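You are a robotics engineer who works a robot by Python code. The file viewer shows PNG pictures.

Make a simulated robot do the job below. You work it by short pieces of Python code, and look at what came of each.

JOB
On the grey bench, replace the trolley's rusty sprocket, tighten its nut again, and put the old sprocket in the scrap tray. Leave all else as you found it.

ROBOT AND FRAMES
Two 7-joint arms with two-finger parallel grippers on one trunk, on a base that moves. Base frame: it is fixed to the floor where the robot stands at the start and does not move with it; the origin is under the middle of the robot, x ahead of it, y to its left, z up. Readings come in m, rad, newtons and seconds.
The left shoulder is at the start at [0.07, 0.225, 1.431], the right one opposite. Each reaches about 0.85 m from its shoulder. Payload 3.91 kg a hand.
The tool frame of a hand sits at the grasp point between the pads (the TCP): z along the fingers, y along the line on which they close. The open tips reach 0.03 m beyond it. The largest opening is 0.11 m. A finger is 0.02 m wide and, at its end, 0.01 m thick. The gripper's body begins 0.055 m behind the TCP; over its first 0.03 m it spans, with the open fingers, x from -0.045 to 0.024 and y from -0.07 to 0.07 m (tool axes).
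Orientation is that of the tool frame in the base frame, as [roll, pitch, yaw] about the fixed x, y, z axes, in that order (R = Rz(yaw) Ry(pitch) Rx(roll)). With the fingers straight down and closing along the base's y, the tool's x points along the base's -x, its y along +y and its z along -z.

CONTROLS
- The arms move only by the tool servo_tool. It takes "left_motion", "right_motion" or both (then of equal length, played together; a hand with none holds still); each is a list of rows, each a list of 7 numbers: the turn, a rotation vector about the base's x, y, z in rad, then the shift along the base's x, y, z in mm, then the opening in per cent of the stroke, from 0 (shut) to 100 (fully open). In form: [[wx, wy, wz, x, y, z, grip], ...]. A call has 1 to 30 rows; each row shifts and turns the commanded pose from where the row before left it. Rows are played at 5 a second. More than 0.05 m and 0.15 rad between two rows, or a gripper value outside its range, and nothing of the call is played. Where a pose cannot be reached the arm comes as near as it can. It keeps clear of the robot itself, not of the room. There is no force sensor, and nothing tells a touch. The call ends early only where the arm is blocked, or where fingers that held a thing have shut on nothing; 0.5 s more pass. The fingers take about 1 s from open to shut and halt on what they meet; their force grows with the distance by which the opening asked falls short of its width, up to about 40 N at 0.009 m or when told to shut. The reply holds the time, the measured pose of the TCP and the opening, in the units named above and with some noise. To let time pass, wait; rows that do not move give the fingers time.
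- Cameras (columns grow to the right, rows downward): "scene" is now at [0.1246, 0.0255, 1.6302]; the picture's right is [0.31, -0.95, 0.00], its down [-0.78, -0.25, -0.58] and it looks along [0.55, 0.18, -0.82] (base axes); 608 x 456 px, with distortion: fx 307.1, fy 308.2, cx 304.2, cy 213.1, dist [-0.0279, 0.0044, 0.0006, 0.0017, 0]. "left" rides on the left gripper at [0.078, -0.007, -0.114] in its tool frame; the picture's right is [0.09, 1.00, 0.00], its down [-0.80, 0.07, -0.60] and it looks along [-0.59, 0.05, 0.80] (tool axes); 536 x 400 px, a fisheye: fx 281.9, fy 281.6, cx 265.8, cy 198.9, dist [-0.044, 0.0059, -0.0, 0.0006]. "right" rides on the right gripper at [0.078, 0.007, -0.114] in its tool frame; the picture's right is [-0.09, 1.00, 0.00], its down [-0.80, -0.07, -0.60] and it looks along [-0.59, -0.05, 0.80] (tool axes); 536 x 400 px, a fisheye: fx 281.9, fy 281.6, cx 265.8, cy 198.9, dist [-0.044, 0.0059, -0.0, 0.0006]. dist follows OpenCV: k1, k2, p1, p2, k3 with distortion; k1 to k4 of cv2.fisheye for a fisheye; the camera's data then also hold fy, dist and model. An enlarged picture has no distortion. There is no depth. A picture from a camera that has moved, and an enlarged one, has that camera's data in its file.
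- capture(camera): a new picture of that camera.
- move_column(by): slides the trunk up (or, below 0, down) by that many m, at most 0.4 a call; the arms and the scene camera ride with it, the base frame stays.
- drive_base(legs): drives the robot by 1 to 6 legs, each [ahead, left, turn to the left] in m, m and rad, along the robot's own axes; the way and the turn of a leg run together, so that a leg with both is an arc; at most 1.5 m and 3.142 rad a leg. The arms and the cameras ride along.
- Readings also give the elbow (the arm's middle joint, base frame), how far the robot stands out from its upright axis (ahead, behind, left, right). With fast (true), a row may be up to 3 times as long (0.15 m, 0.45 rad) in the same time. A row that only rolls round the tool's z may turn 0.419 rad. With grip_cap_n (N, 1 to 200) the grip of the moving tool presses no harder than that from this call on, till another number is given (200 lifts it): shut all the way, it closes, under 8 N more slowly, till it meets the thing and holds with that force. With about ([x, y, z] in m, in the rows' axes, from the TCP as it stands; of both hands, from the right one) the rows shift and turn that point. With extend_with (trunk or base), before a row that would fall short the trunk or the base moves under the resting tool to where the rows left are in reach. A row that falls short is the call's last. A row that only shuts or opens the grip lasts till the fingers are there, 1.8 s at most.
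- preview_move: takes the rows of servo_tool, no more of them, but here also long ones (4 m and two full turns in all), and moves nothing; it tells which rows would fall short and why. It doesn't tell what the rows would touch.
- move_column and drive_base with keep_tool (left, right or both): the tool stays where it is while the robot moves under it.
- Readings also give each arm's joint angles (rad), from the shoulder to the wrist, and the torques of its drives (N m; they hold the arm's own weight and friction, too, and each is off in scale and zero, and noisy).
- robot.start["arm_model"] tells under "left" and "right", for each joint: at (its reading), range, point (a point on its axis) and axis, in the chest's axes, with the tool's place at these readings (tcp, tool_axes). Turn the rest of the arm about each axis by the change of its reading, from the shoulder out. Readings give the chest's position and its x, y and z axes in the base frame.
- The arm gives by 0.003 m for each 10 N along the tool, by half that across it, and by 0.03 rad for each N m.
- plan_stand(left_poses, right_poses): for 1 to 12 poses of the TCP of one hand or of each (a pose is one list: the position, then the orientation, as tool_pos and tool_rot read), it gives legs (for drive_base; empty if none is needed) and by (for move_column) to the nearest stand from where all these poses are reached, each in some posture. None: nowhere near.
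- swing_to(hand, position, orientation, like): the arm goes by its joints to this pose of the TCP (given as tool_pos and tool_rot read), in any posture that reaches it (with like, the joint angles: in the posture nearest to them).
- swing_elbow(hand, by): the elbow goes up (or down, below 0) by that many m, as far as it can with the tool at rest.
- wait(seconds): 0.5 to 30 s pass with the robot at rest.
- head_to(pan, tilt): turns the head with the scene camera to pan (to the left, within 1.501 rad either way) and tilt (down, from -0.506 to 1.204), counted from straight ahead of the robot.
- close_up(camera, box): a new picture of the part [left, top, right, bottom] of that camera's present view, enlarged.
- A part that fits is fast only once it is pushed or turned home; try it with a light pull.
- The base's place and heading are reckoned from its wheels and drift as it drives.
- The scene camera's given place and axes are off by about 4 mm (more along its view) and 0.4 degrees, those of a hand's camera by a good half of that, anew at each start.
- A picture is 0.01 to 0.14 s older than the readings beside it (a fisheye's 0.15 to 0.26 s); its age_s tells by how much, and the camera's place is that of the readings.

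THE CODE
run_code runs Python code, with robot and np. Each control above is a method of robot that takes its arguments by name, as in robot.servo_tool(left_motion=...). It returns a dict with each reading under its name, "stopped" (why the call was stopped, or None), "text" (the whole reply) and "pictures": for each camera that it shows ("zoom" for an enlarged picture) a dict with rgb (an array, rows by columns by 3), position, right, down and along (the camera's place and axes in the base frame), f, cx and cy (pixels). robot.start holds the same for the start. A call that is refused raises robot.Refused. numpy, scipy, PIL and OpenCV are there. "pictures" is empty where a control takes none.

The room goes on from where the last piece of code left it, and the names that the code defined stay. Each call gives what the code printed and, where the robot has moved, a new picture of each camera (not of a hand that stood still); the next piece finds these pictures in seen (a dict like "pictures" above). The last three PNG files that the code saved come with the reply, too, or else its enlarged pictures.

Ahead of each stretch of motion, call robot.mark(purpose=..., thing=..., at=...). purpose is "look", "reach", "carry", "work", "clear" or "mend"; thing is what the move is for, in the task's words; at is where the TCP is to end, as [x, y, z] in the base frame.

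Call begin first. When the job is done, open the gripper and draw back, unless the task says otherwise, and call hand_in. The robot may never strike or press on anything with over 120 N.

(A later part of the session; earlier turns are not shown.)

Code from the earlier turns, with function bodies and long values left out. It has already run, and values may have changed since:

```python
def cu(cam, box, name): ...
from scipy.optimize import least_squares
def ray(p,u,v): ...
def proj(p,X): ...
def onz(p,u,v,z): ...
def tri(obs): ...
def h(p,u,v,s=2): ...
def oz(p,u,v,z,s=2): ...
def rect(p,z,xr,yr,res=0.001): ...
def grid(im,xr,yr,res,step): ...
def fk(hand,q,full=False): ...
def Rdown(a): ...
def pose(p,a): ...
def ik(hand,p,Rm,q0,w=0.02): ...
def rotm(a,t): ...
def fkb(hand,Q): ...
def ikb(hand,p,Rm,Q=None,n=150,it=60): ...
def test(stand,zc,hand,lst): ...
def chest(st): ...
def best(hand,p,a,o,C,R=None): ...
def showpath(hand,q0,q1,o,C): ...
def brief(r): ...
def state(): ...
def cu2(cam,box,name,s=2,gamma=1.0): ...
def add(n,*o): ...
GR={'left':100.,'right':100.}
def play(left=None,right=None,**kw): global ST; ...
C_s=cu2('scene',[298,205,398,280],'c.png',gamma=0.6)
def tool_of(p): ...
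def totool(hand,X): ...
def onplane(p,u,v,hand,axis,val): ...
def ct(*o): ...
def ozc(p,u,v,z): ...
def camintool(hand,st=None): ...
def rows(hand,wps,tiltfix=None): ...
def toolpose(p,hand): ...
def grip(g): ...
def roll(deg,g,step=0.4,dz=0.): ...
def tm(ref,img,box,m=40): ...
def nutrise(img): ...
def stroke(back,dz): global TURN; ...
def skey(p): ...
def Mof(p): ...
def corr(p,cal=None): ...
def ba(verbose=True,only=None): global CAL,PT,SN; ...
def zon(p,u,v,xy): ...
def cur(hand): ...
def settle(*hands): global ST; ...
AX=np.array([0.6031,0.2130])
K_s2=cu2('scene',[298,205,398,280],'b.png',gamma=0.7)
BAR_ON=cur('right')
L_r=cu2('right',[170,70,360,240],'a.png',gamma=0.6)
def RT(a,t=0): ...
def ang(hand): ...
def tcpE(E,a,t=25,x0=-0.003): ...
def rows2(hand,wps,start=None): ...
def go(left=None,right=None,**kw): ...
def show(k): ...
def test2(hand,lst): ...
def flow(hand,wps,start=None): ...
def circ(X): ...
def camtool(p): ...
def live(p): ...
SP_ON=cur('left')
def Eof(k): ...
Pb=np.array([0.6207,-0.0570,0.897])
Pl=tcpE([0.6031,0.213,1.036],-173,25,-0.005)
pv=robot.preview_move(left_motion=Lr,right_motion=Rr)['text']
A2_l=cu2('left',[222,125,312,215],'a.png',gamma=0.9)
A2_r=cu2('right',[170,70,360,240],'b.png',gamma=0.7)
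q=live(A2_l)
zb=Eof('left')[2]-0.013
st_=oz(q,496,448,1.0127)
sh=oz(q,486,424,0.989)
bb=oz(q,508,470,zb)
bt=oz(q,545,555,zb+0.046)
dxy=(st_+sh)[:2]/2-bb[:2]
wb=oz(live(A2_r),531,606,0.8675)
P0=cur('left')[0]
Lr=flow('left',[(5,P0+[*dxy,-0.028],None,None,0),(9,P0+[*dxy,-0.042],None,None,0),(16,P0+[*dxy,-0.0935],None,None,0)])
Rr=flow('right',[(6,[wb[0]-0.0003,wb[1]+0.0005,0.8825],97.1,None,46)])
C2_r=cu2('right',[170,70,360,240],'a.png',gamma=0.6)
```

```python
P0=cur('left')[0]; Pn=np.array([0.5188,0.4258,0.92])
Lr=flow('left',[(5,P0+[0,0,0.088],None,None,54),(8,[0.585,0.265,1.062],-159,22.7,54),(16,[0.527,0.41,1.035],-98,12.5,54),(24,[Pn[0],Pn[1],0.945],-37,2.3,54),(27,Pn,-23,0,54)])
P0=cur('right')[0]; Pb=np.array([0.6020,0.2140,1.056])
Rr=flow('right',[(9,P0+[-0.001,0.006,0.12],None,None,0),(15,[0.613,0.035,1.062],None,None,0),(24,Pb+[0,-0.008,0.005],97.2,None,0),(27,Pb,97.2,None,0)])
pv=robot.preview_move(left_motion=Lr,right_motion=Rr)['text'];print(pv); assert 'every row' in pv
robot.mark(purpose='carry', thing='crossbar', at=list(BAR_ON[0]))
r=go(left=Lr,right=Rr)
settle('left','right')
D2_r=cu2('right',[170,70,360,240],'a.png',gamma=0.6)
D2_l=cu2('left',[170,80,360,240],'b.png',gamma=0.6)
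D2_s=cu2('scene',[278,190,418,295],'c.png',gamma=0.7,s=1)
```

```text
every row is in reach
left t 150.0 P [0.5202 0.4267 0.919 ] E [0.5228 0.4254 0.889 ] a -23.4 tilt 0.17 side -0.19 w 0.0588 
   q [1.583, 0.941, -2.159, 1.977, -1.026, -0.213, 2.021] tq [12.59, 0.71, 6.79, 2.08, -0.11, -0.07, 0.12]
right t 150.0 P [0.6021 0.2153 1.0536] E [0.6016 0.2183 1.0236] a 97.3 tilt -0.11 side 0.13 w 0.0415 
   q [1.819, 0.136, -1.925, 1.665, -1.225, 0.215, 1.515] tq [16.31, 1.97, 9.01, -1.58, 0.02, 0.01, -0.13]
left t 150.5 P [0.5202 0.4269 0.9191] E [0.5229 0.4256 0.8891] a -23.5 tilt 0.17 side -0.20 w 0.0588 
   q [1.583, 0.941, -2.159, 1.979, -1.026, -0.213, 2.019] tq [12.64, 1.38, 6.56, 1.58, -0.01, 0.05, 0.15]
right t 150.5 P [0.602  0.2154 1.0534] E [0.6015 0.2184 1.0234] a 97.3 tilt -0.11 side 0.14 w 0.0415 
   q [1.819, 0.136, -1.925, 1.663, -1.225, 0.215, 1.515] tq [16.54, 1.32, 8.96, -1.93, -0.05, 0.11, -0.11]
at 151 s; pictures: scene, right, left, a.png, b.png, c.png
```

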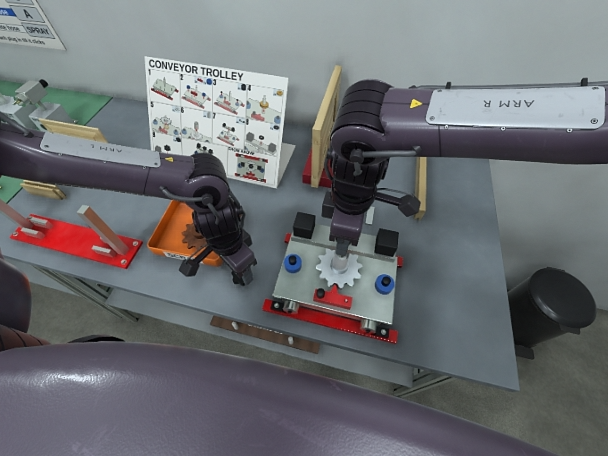

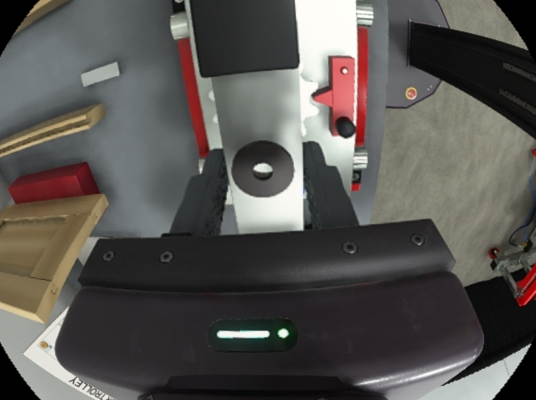

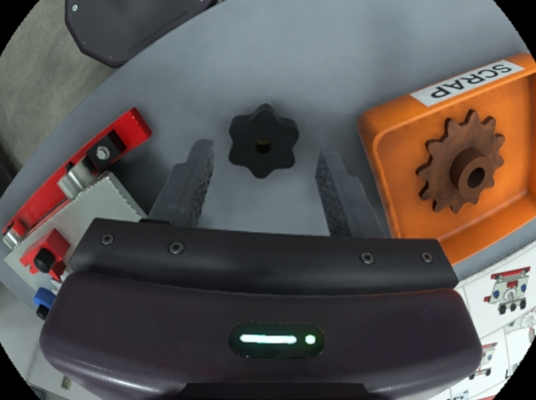

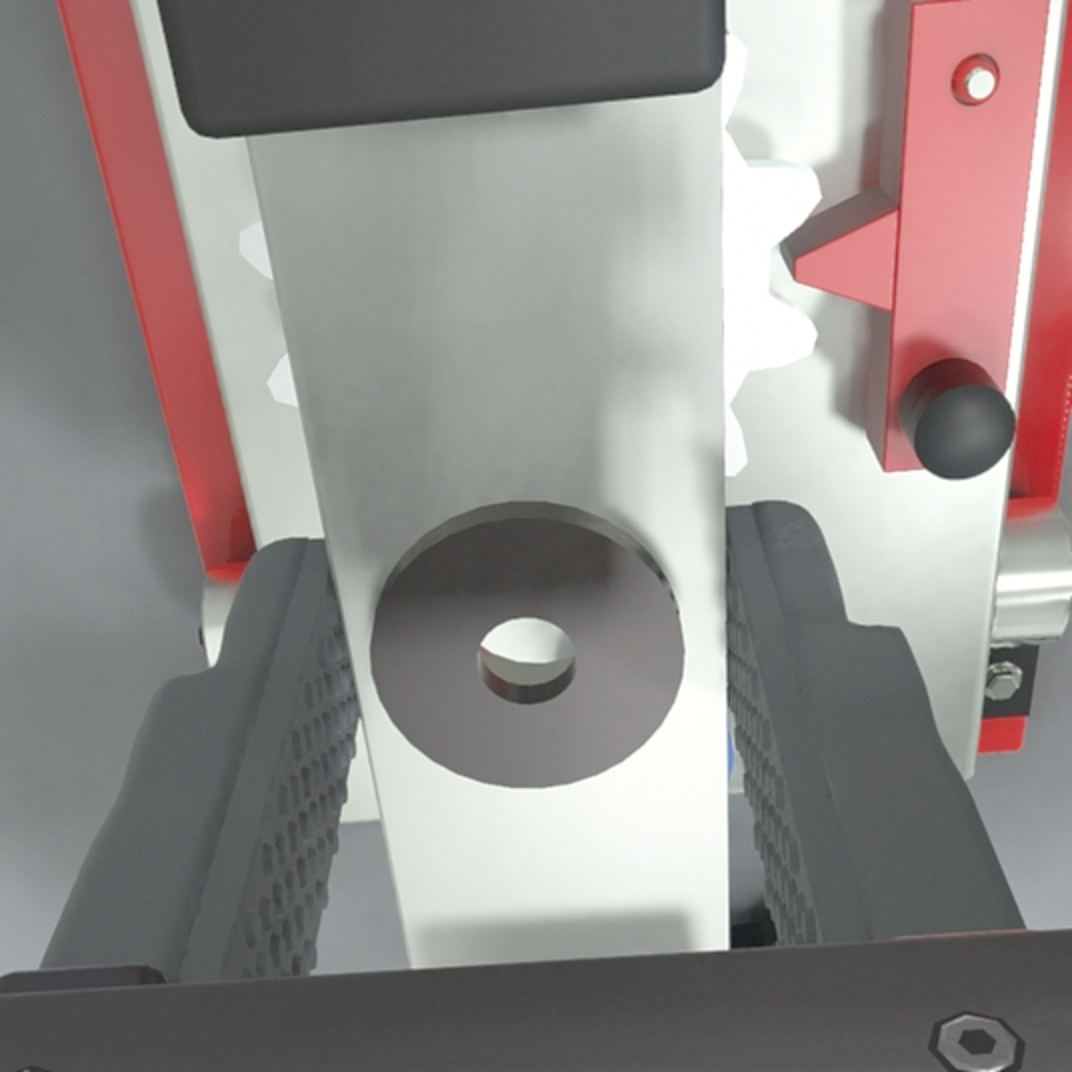

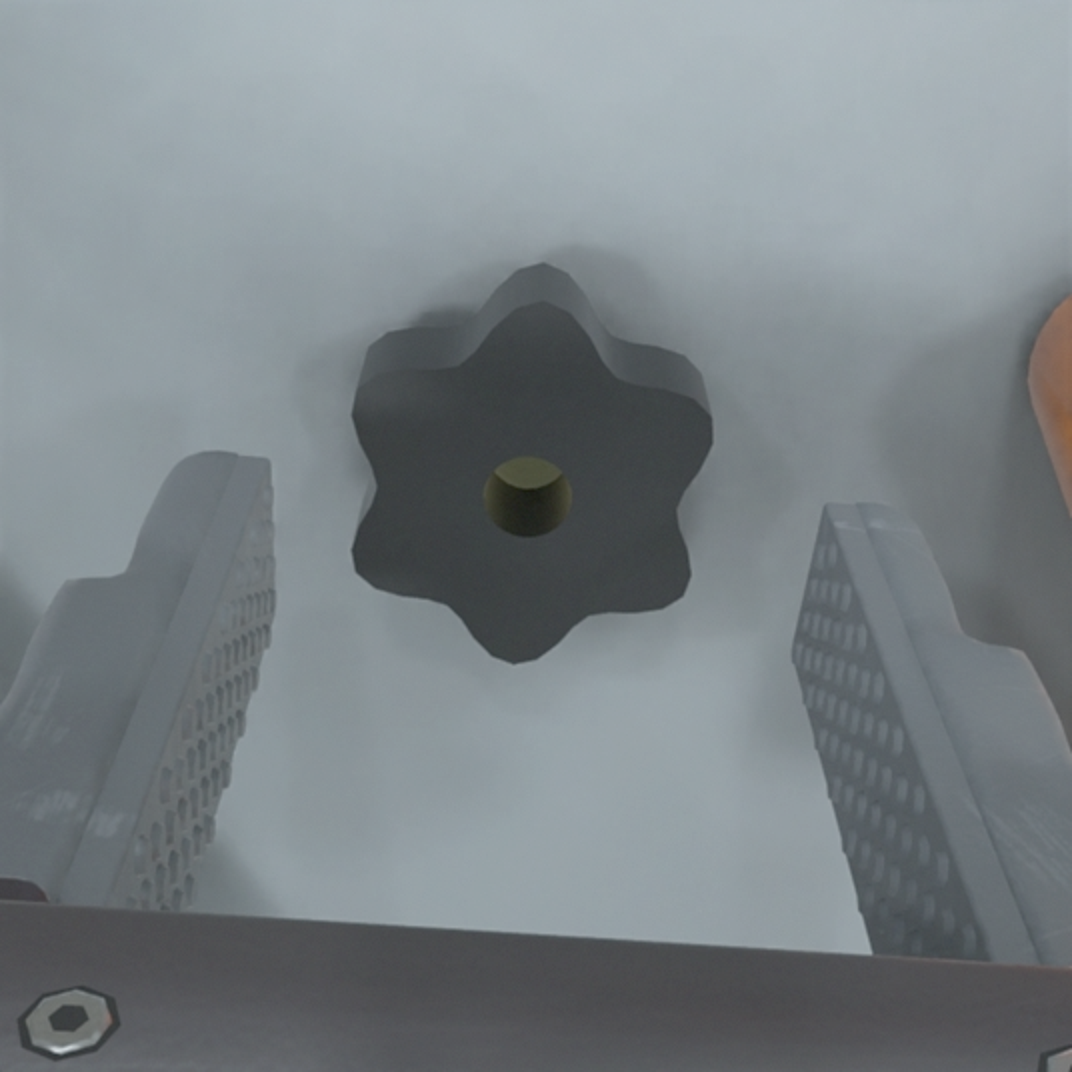

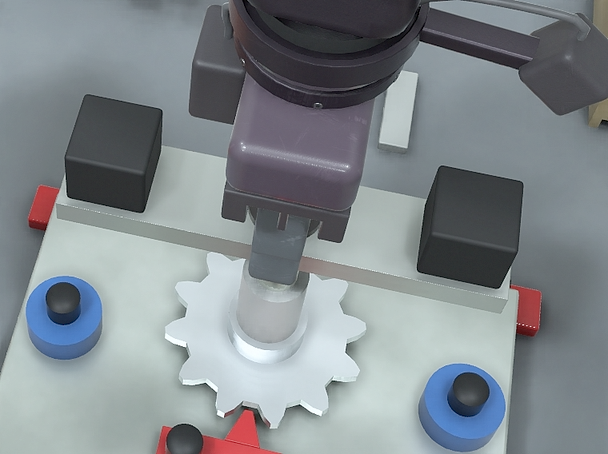

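```python
q=live(D2_r); zw=cur('right')[0][2]-0.0148
w=oz(q,527,660,zw); pin=oz(q,980,83,PT['pin'][2]); fl=oz(q,885,472,PT['pawlFL'][2])
off=((pin-PT['pin'])+(fl-PT['pawlFL']))/2
print(w,pin-PT['pin'],fl-PT['pawlFL'],PT['stud']); dxy=(PT['stud']+off*0.7-w)[:2]; print(dxy); assert np.linalg.norm(dxy)<0.003
nb=oz(live(D2_l),528,497,0.875); print('nut',nb)
P0=cur('right')[0]
Rr=flow('right',[(3,P0+[*dxy,-0.007],None,None,0),(7,[*(P0[:2]+dxy),1.0342],None,None,0)])
Lr=flow('left',[(7,[nb[0],nb[1],0.891],None,None,50)])
r=go(left=Lr,right=Rr)
settle('left','right')
E2_r=cu2('right',[222,125,302,205],'a.png',gamma=0.8)
E2_l=cu2('left',[170,80,360,240],'b.png',gamma=0.6,s=1)
E2_r2=cu2('right',[170,70,360,240],'c.png',gamma=0.6,s=1)
```

```text
[0.6027 0.2151 1.0386] [-0.0005  0.0004  0.    ] [-0.0007  0.0003  0.    ] [0.6031 0.2128 1.0126]
[ 0.    -0.002]
nut [0.5188 0.4257 0.875 ]
left t 152.2 P [0.5186 0.4258 0.8915] E [0.5212 0.4246 0.8615] a -23.5 tilt 0.26 side -0.27 w 0.0562 
   q [1.511, 0.906, -2.169, 1.918, -0.965, -0.241, 1.991] tq [13.73, 1.78, 6.46, 2.05, -0.07, -0.03, 0.16]
right t 152.2 P [0.603  0.2125 1.0351] E [0.6025 0.2155 1.0051] a 97.3 tilt -0.12 side 0.17 w 0.0415 
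   q [1.784, 0.134, -1.948, 1.656, -1.203, 0.18, 1.506] tq [16.28, 0.81, 9.05, -2.03, 0.01, 0.07, -0.06]
left t 152.7 P [0.5187 0.426  0.8916] E [0.5212 0.4247 0.8616] a -23.5 tilt 0.22 side -0.26 w 0.0562 
   q [1.511, 0.908, -2.169, 1.918, -0.965, -0.241, 1.991] tq [13.48, 1.92, 6.23, 2.13, -0.05, 0.07, 0.1]
right t 152.7 P [0.603  0.2126 1.0351] E [0.6026 0.2157 1.0051] a 97.3 tilt -0.12 side 0.16 w 0.0415 
   q [1.784, 0.134, -1.948, 1.655, -1.203, 0.182, 1.506] tq [16.81, 1.09, 9.05, -1.58, -0.02, 0.11, -0.11]
at 153 s; pictures: scene, right, left, a.png, b.png, c.png
```

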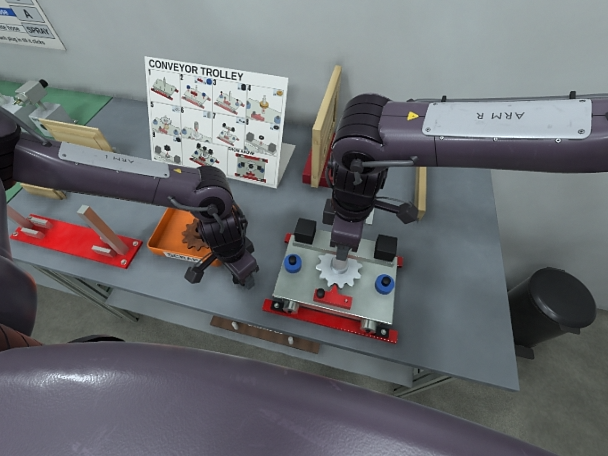

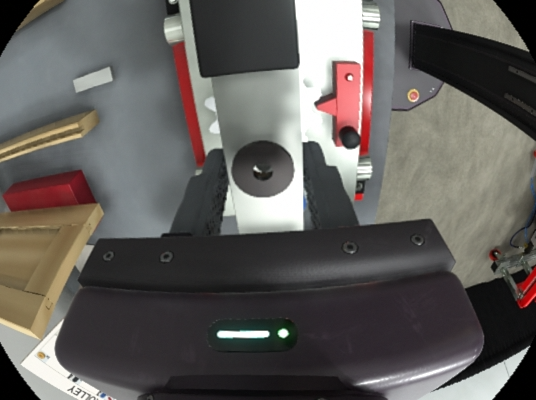

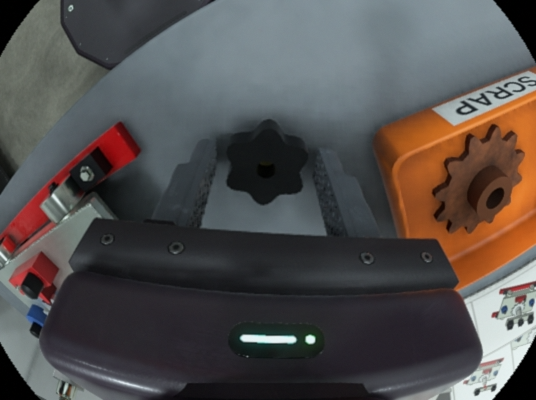

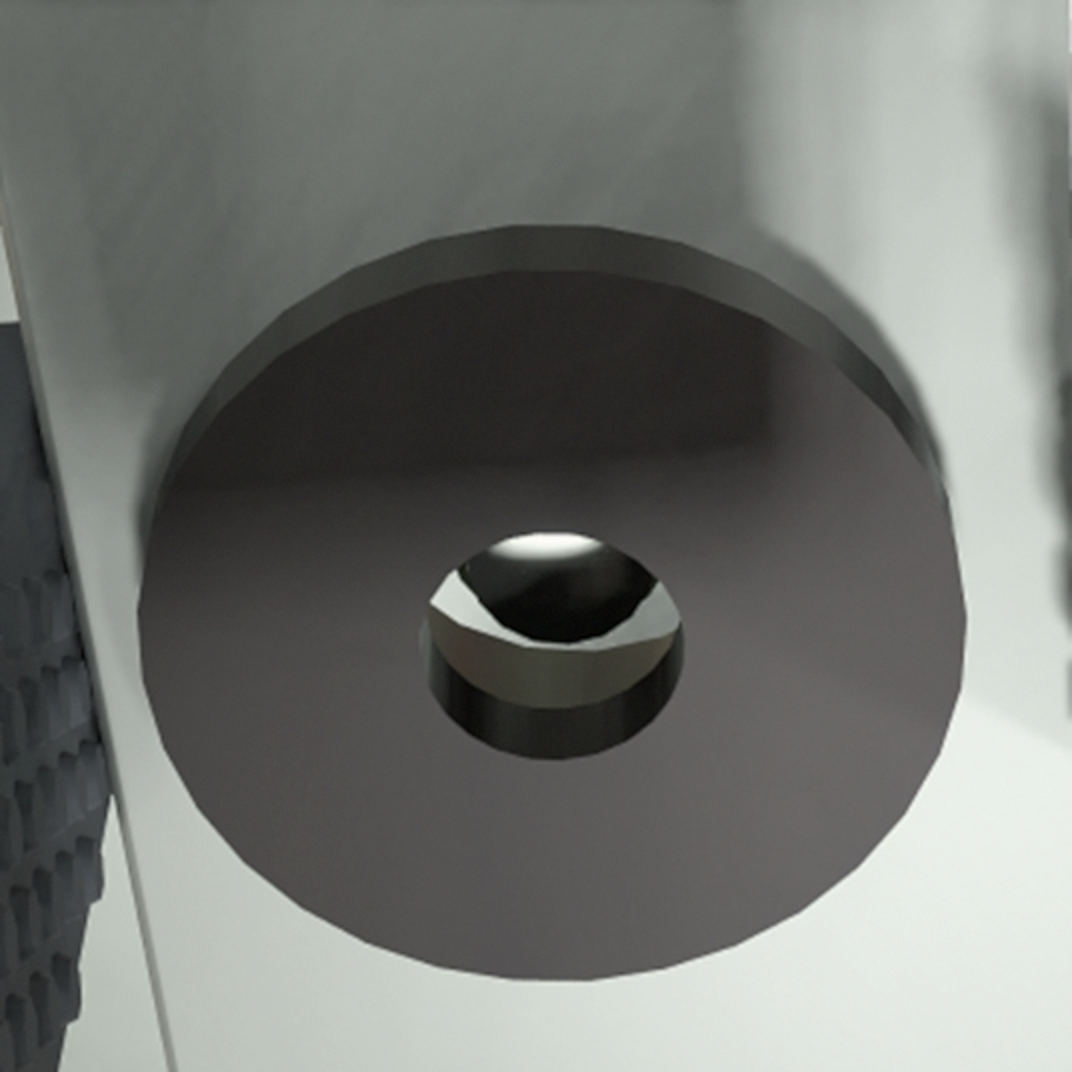

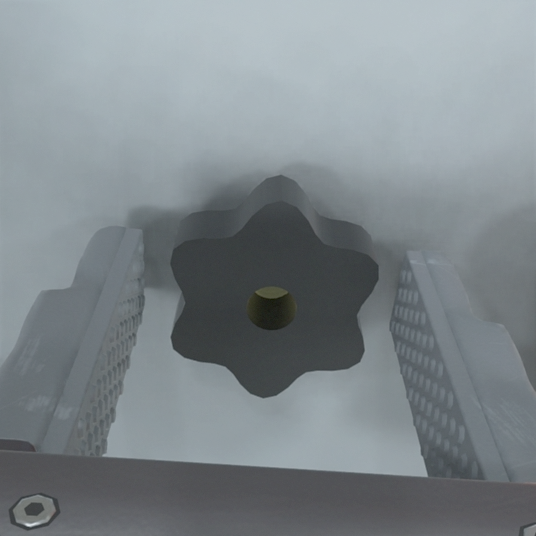

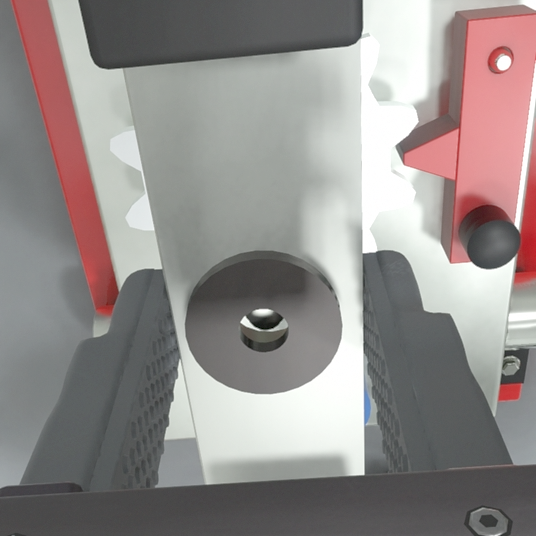

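```python
q=live(E2_r); zw=cur('right')[0][2]-0.0148
w=circ(np.array([oz(q,u,v,zw) for u,v in [(419,648),(685,648),(552,532),(553,760)]])); print('hole',w)
X=np.array([oz(q,u,v,1.0126) for u,v in [(485,612),(520,635),(565,644),(607,635),(637,613)]]); print('stud rim',circ(X))
s=least_squares(lambda c:np.linalg.norm(X[:,:2]-c,axis=1)-0.004,PT['stud'][:2]); print(s.x,s.fun, 'offset',s.x-w[0])
q=live(E2_r2); print(oz(q,503,62,PT['pin'][2],1)-PT['pin'])
```

```text
hole (array([0.6036, 0.2126]), np.float64(0.005500982886989258))
stud rim (array([0.6032, 0.2128]), np.float64(0.0042300627361558304))
[0.6032 0.2131] [ 0.0001 -0.0001 -0.      0.      0.    ] offset [-0.0004  0.0005]
[0.0007 0.0002 0.    ]
at 153 s; pictures: none, as the robot has not moved
```

```python
Rr=[[0,0,0,x,y,z,0] for x,y,z in [(-0.3,0.3,-1.5),(0,0,-2),(0,0,-2),(0,0,-2),(0.1,-0.3,-2),(0.1,-0.2,-2),(0,0,-2.5),(0,0,-3),(0,0,-3.5),(0,0,-3),(0,0,-2.5),(0,0,-1.5)]]
Lr=[[0,0,0,0,0,0,g] for g in (46,42,38,34,28,20,10,0)]
r=play(left=Lr,right=Rr)
settle('left','right')
F2_r=cu2('right',[170,70,360,240],'a.png',gamma=0.6)
F2_s=cu2('scene',[298,205,398,280],'b.png',gamma=0.7,s=1)
F2_l=cu2('left',[170,80,360,240],'c.png',gamma=0.6,s=1)
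print(tm(K_s2,F2_s,(450,300,590,410),10),tm(K_s2,F2_s,(470,415,590,452),10))
```

```text
left t 155.4 P [0.5185 0.4265 0.8907] E [0.5213 0.4252 0.8607] a -23.5 tilt -0.21 side -0.23 w 0.0396 
   q [1.508, 0.911, -2.169, 1.92, -0.958, -0.246, 1.986] tq [12.68, 0.96, 6.27, 1.59, 0.01, 0.08, 0.01]
right t 155.4 P [0.6032 0.2126 1.0099] E [0.6027 0.2157 0.9799] a 97.3 tilt -0.20 side 0.10 w 0.0415 
   q [1.733, 0.122, -1.979, 1.628, -1.169, 0.138, 1.492] tq [13.88, 0.79, 7.04, -0.66, -0.19, 0.37, -0.15]
left t 155.9 P [0.5185 0.4267 0.8907] E [0.5213 0.4254 0.8607] a -23.5 tilt -0.19 side -0.27 w 0.0396 
   q [1.508, 0.911, -2.169, 1.92, -0.958, -0.246, 1.986] tq [13.11, 1.26, 6.32, 2.27, -0.12, 0.02, 0.13]
right t 155.9 P [0.603  0.2127 1.0099] E [0.6026 0.2158 0.9799] a 97.3 tilt -0.21 side 0.09 w 0.0415 
   q [1.733, 0.122, -1.979, 1.628, -1.169, 0.138, 1.492] tq [14.13, 1.03, 6.66, -0.25, -0.36, 0.49, -0.07]
(array([0.8033, 2.2088], dtype=float32), 0.9974141716957092) (array([-0.5331,  2.    ]), 0.9948472380638123)
at 156 s; pictures: scene, right, left, a.png, b.png, c.png
```

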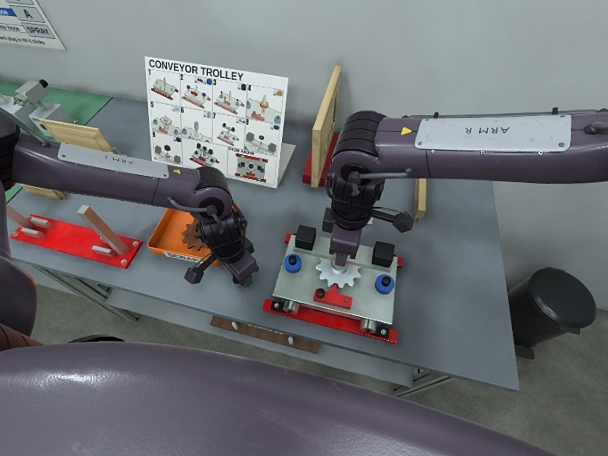

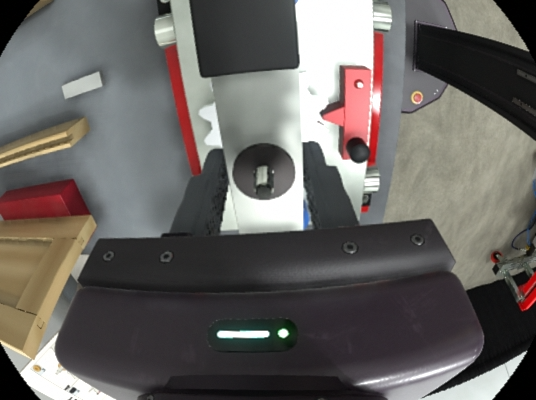

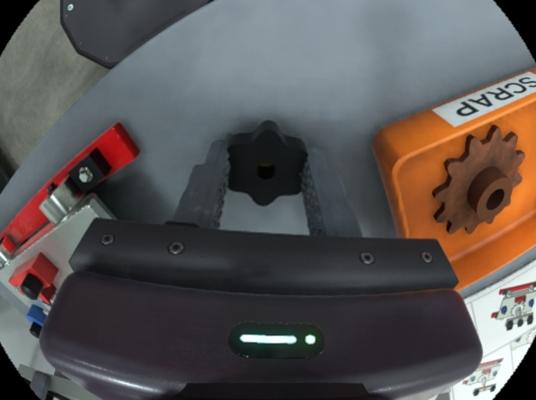

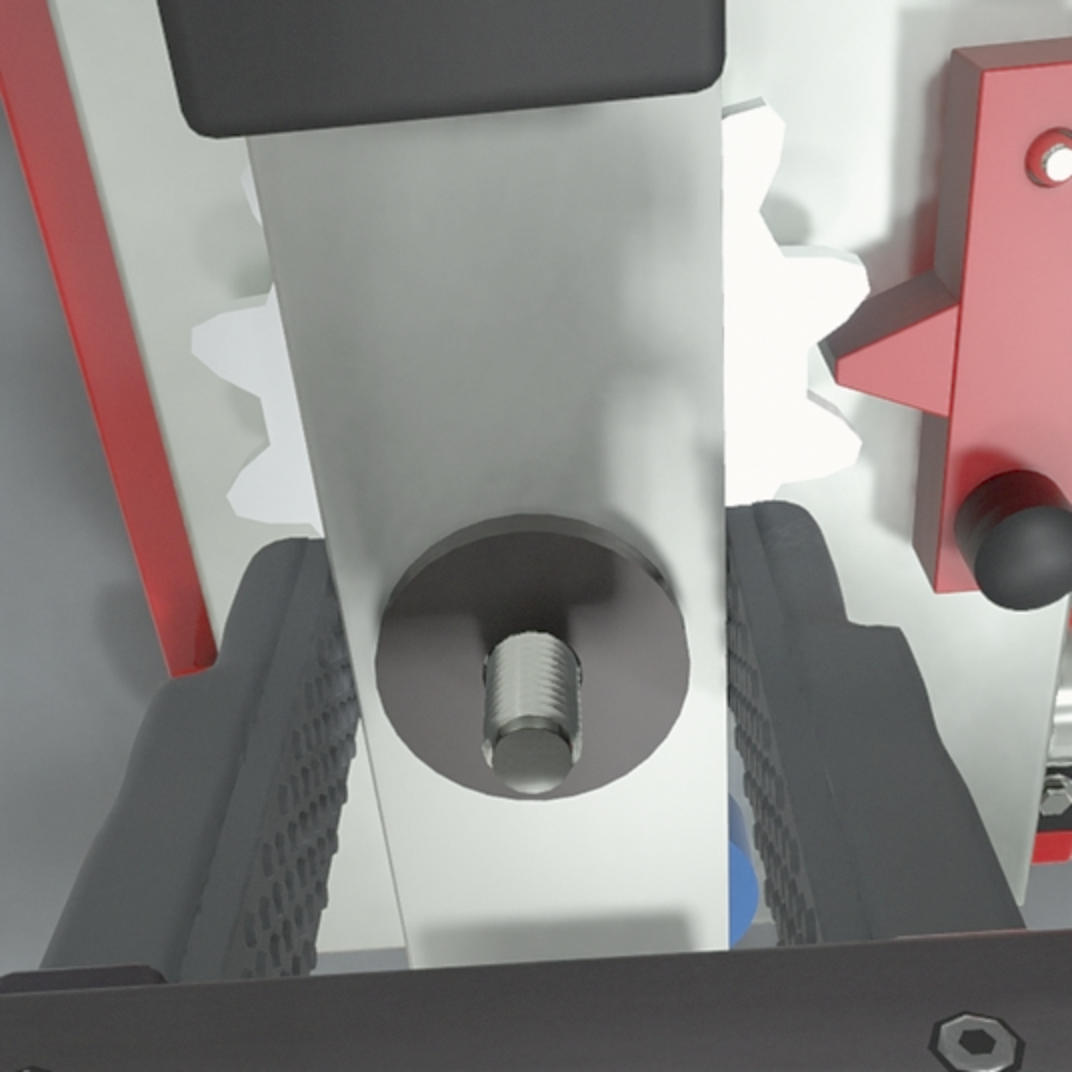

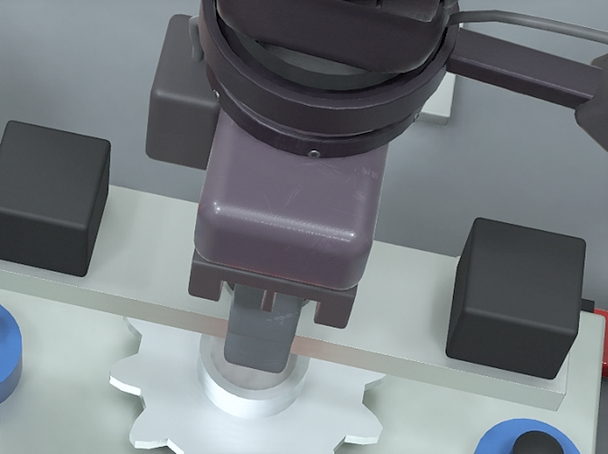

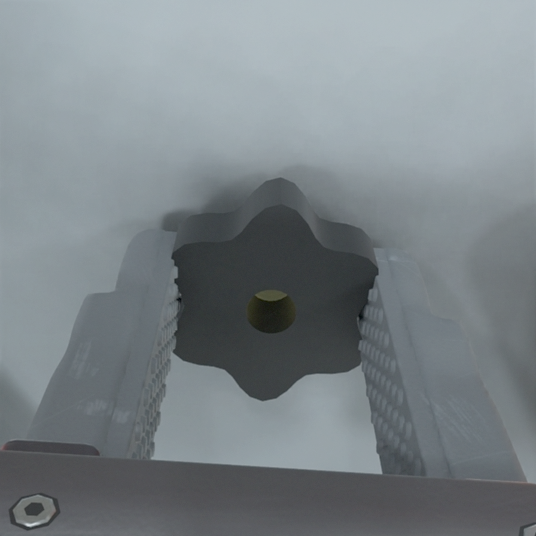

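```python
P0=cur('right')[0]+[0,0,0.0]; GR_=dict(GR)
robot.mark(purpose='clear', thing='crossbar', at=[0.62,-0.05,1.075])
r=play(right=[[0,0,0,0,0,1.2,0],[0,0,0,0,0,0,56]])
P0=cur('right')[0]
Rr=flow('right',[(5,P0+[0,0,0.066],None,None,60),(15,[0.62,-0.05,1.08],None,None,100)])
P0=cur('left')[0]; Pl=np.array([0.6024,0.2136,1.060])
Lr=flow('left',[(7,P0+[0.002,-0.003,0.14],None,None,0),(10,[0.535,0.385,1.09],None,None,0),(16,Pl+[-0.003,0.008,0.027],-23,None,0),(20,Pl,-23,None,0)])
pv=robot.preview_move(left_motion=Lr)['text'];print(pv); assert 'every row' in pv
robot.mark(purpose='carry', thing='nut', at=[0.6026,0.2135,1.042])
r=go(left=Lr,right=Rr)
settle('left','right')
G2_l=cu2('left',[170,80,360,240],'a.png',gamma=0.6)
G2_l2=cu2('left',[140,10,360,230],'c.png',gamma=0.7)
G2_s=cu2('scene',[298,205,398,280],'b.png',gamma=0.6)
```

```text
right t 156.8 P [0.6019 0.2119 1.0094] E [0.6015 0.2149 0.9794] a 97.3 tilt -0.12 side 0.16 w 0.0618 
   q [1.731, 0.122, -1.979, 1.628, -1.169, 0.138, 1.492] tq [15.25, 0.44, 7.86, -1.39, -0.05, 0.18, -0.12]
left hand would fall short: row 13, 14, 15, 16, 17, 18, 19, 20 (row 13: the arm would meet the other arm; short by 0.005 m and 0.0 rad; the last pose is in reach with the trunk moved by -0.3 m; with extend_with the robot looks for a place from which the rows are in reach)
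Traceback (most recent call last):
  File "code67", line 8, in <module>
    pv=robot.preview_move(left_motion=Lr)['text'];print(pv); assert 'every row' in pv
                                                                    ^^^^^^^^^^^^^^^^^
AssertionError
at 157 s; pictures: scene, right
```

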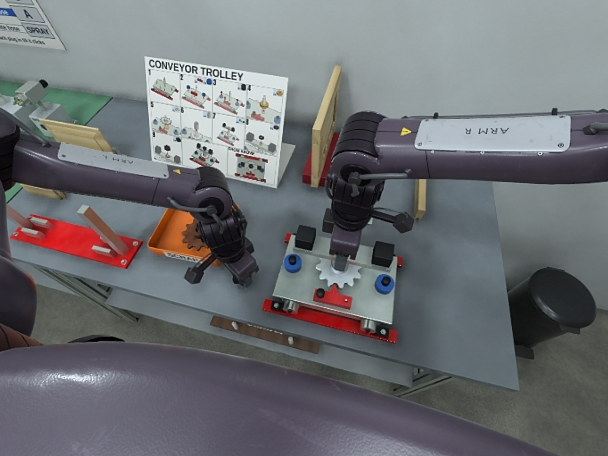

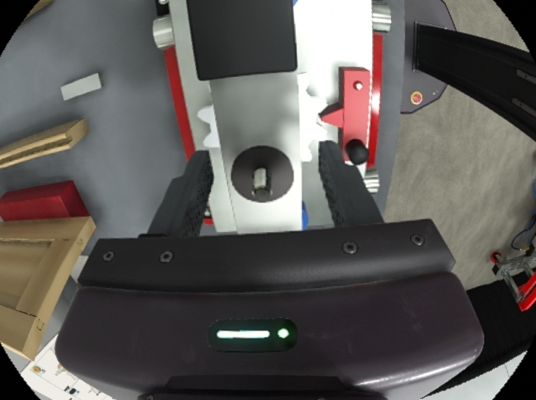

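```python
Rr=Rr+[[0]*6+[100.]]*(len(Lr)-len(Rr))
pv=robot.preview_move(left_motion=Lr,right_motion=Rr)['text'];print(pv); assert 'every row' in pv
robot.mark(purpose='carry', thing='nut', at=[0.6026,0.2135,1.042])
r=go(left=Lr,right=Rr)
settle('left','right')
G2_l=cu2('left',[170,80,360,240],'a.png',gamma=0.6)
G2_l2=cu2('left',[140,10,360,230],'c.png',gamma=0.7)
G2_s=cu2('scene',[298,205,398,280],'b.png',gamma=0.6)
```

```text
every row is in reach
left t 162.0 P [0.6015 0.2131 1.0609] E [0.6042 0.212  1.0309] a -23.4 tilt 0.13 side 0.06 w 0.0396 
   q [1.88, 0.248, -1.97, 1.777, -1.197, 0.225, 2.557] tq [16.4, 1.77, 7.85, -1.94, -0.1, 0.09, 0.14]
right t 162.0 P [ 0.6203 -0.0478  1.0789] E [ 0.6198 -0.0448  1.0489] a 97.4 tilt -0.21 side 0.18 w 0.1084 
   q [2.049, 0.951, -2.133, 2.054, -1.299, 0.164, 1.038] tq [11.81, -2.19, 7.92, -1.05, -0.09, -0.02, -0.07]
left t 162.5 P [0.6016 0.213  1.0611] E [0.6043 0.2119 1.0311] a -23.4 tilt 0.15 side 0.08 w 0.0396 
   q [1.88, 0.248, -1.97, 1.775, -1.197, 0.225, 2.557] tq [16.42, 2.45, 7.53, -1.42, -0.04, 0.05, 0.11]
right t 162.5 P [ 0.6202 -0.0478  1.0788] E [ 0.6197 -0.0447  1.0488] a 97.4 tilt -0.22 side 0.17 w 0.1084 
   q [2.049, 0.951, -2.133, 2.056, -1.299, 0.164, 1.038] tq [12.14, -3.07, 7.7, -1.13, -0.02, 0.1, -0.09]
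at 163 s; pictures: scene, right, left, a.png, c.png, b.png
```

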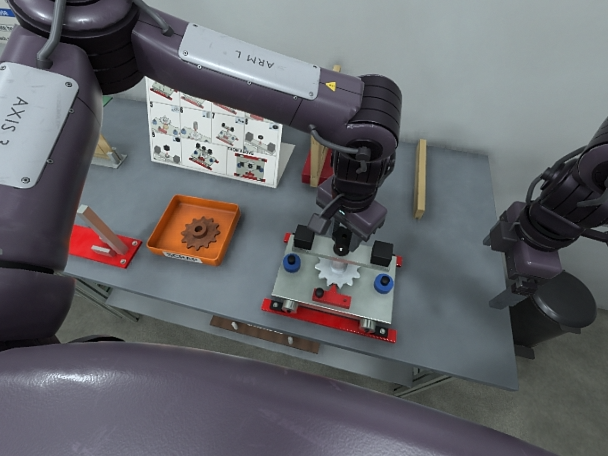

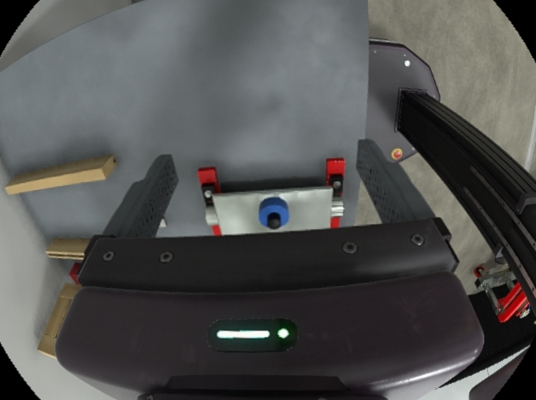

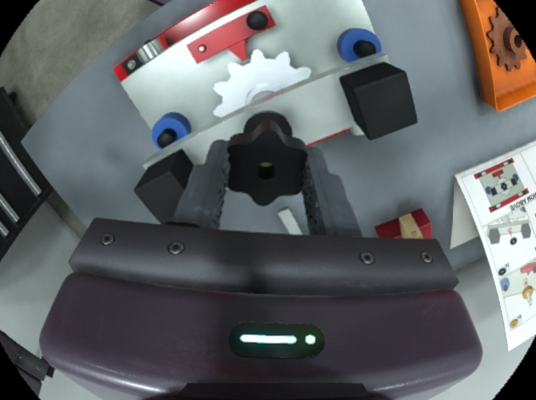

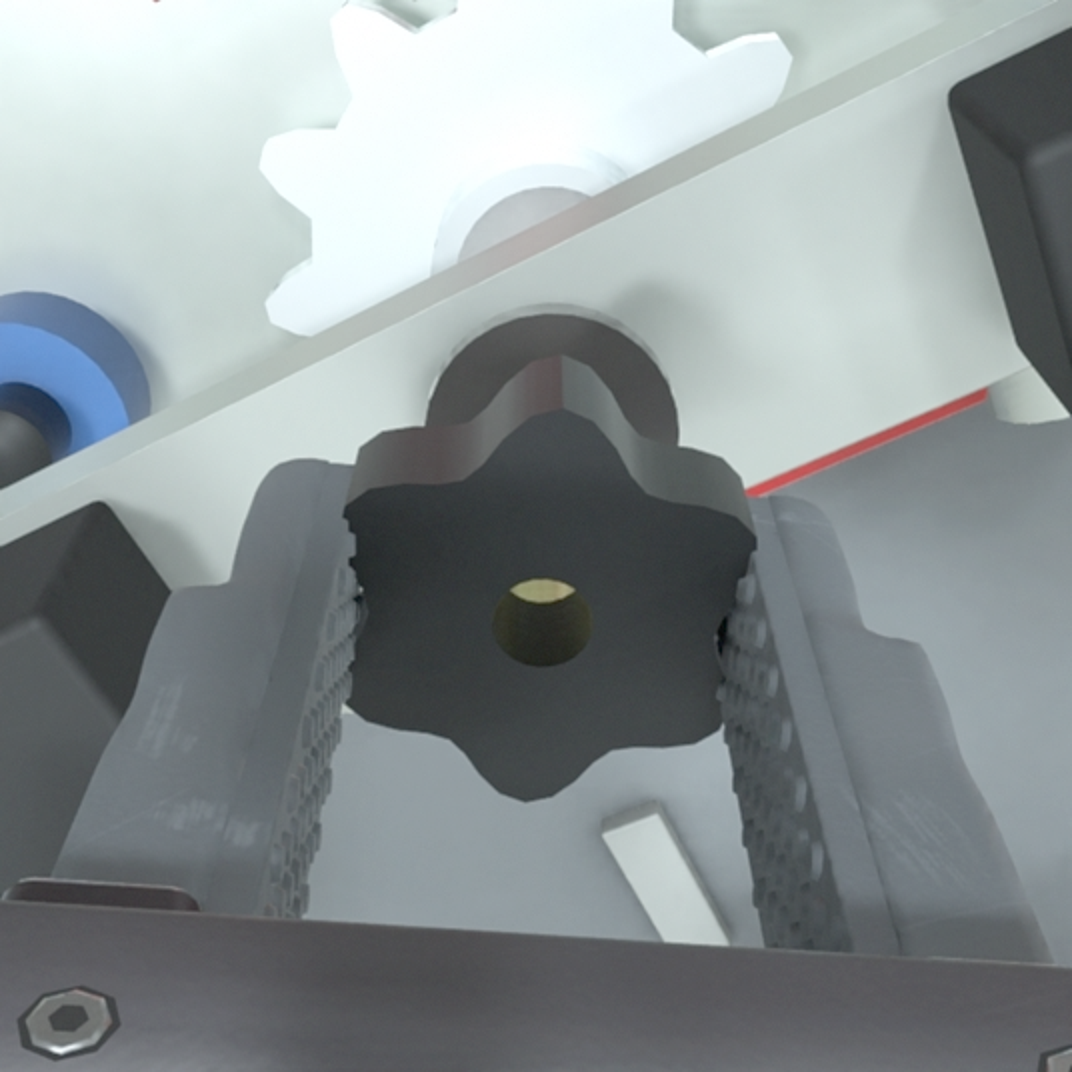

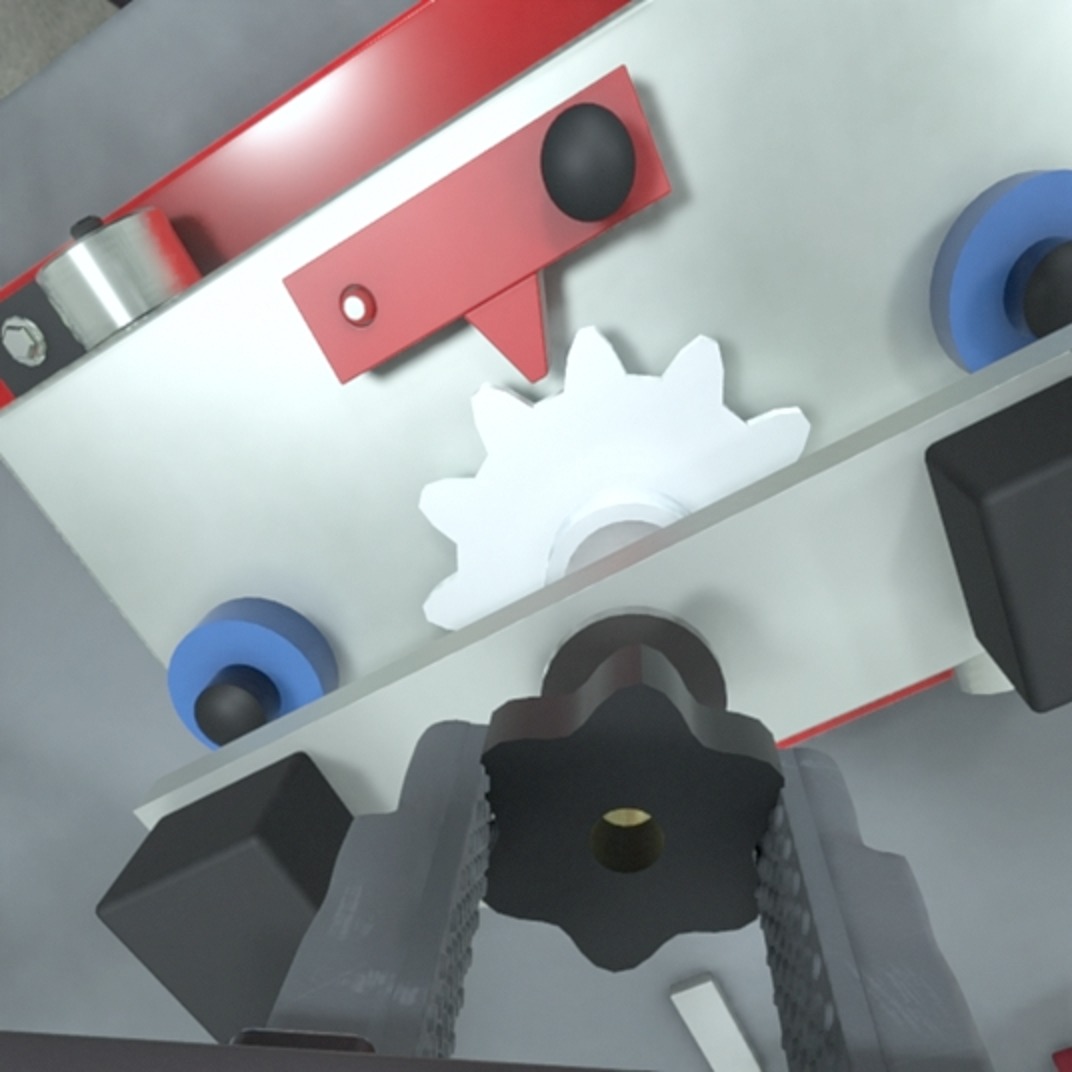

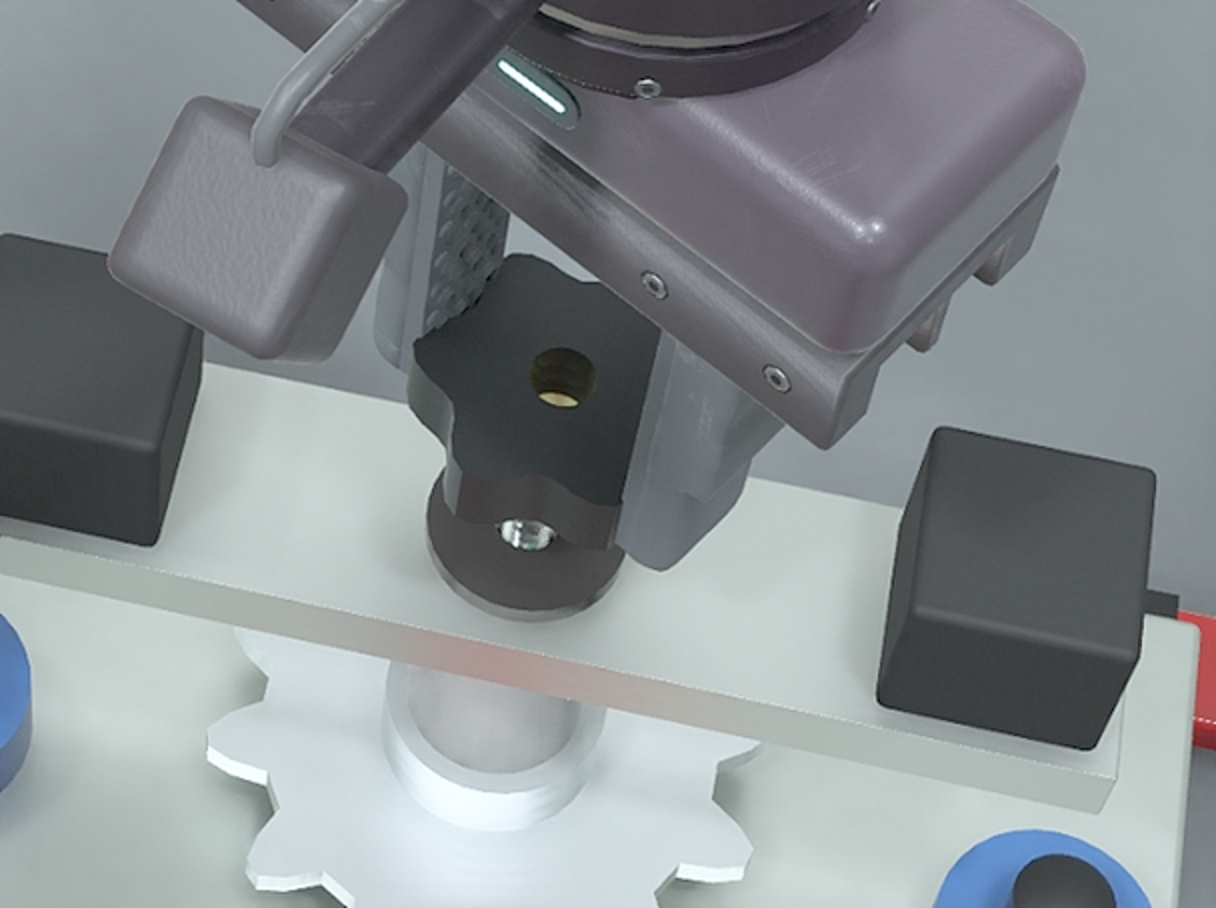

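```python
q=live(G2_l); zn=cur('left')[0][2]-0.0157
nc=oz(q,542,622,zn); print('nut',nc)
X=np.array([oz(q,u,v,0.9951) for u,v in [(427,420),(450,362),(500,324),(556,313),(610,327),(655,365),(678,425)]]); print('washer',circ(X), least_squares(lambda c:np.linalg.norm(X[:,:2]-c,axis=1)-0.017,AX).x)
q2=live(G2_l2); offs=[oz(q2,u,v,PT[n][2])-PT[n] for n,u,v in [('pin',353,307),('pawlFR',343,384),('pawlFL',671,189),('pawlNR',284,280),('boltR',19,344)]]; print(np.array(offs))
print('axis by landmarks',PT['stud']+np.mean(offs,0))
sh=tm(C_s,G2_s,(480,415,585,445),8)[0]; print(sh)
print('scene',oz(corr(C_s),563-2*sh[0],377-2*sh[1],zn),'orig',oz(corr(C_s),542,452,1.0204))
print('nut in tool',totool('left',nc))
```

```text
nut [0.6015 0.2133 1.0454]
washer (array([0.603 , 0.2143]), np.float64(0.016937926428131713)) [0.6031 0.2143]
[[-0.0006  0.0011  0.    ]
 [-0.0003  0.0015  0.    ]
 [-0.0007  0.0016  0.    ]
 [-0.0004  0.0015  0.    ]
 [-0.0001  0.0008  0.    ]]
axis by landmarks [0.6027 0.2141 1.0126]
[ 0.3492 -0.7816]
scene [0.6013 0.212  1.0454] orig [0.6023 0.213  1.0204]
nut in tool [0.0002 0.0002 0.0157]
at 163 s; pictures: none, as the robot has not moved
```

```python
Lr=[[0,0,0,x,y,z,0] for x,y,z in [(0.9,0.6,-1.5),(0.4,0.3,-2),(0,0,-2),(0,0,-2),(0,0,-2),(0,0,-2),(0,0,-2.5),(0,0,-2.5),(0,0,-2),(0,0,-2)]]
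r=play(left=Lr)
settle('left')
H2_l=cu2('left',[170,80,360,240],'a.png',gamma=0.6,s=1)
H2_s=cu2('scene',[298,205,398,280],'b.png',gamma=0.6,s=1)
nutrise(H2_s)
```

```text
left t 164.8 P [0.6028 0.2136 1.043 ] E [0.6054 0.2124 1.013 ] a -23.5 tilt 0.16 side -0.04 w 0.0396 
   q [1.84, 0.241, -1.993, 1.754, -1.175, 0.192, 2.541] tq [14.24, 2.57, 5.04, -1.74, -0.15, -0.49, 0.07]
left t 165.3 P [0.6028 0.2137 1.0432] E [0.6054 0.2125 1.0132] a -23.5 tilt 0.17 side -0.04 w 0.0396 
   q [1.84, 0.243, -1.993, 1.754, -1.175, 0.192, 2.539] tq [14.78, 2.07, 5.6, -2.36, -0.15, -0.42, 0.11]
rise mm 6.83 [  1.1673 -12.6974] [ 1.2416 -1.5983] 0.82 1.0
at 165 s; pictures: scene, left, a.png, b.png
```

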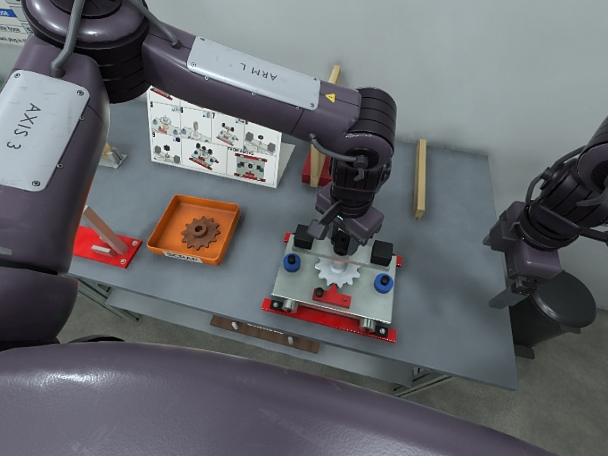

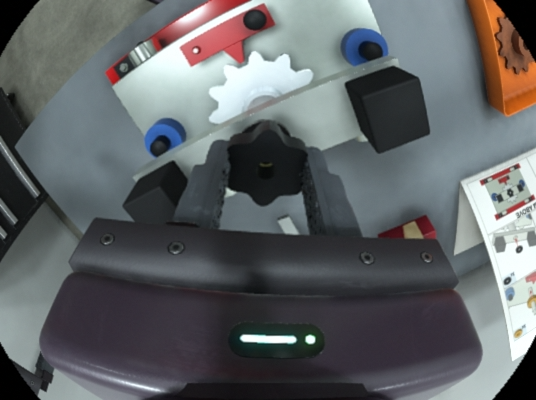

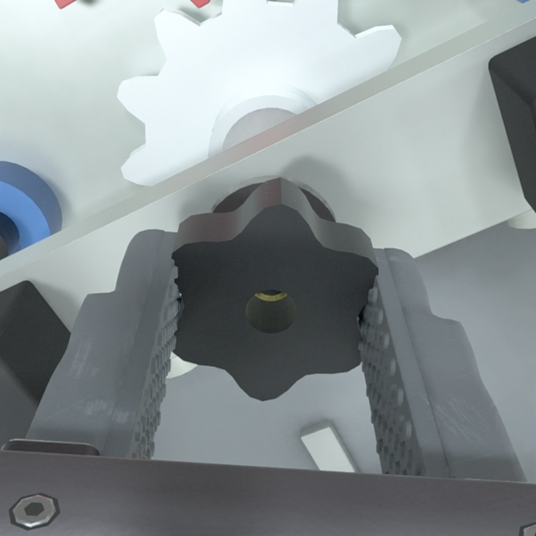

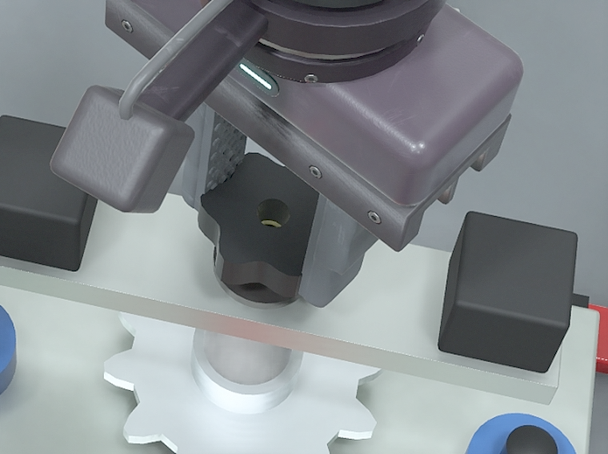

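```python
robot.mark(purpose='work', thing='nut', at=[0.603,0.2135,1.042])
r=play(left=roll(-60,0,0.22,-0.2)+roll(-240,0,0.36,-1.0)); TURN=300
I2_s=cu2('scene',[298,205,398,280],'b.png',gamma=0.6,s=1)
last=nutrise(I2_s)
```

```text
left t 169.2 P [0.6026 0.2133 1.0412] E [0.605  0.2151 1.0112] a 36.7 tilt 0.08 side -0.05 w 0.0396 
   q [2.115, 0.07, -2.328, 1.812, -0.768, 0.377, -2.503] tq [15.11, 3.15, 4.71, -4.07, 0.13, -0.59, 0.05]
rise mm 5.27 [ 1.161  -9.4713] [ 0.037  -1.1346] 0.55 1.0
at 169 s; pictures: scene, left, b.png
```

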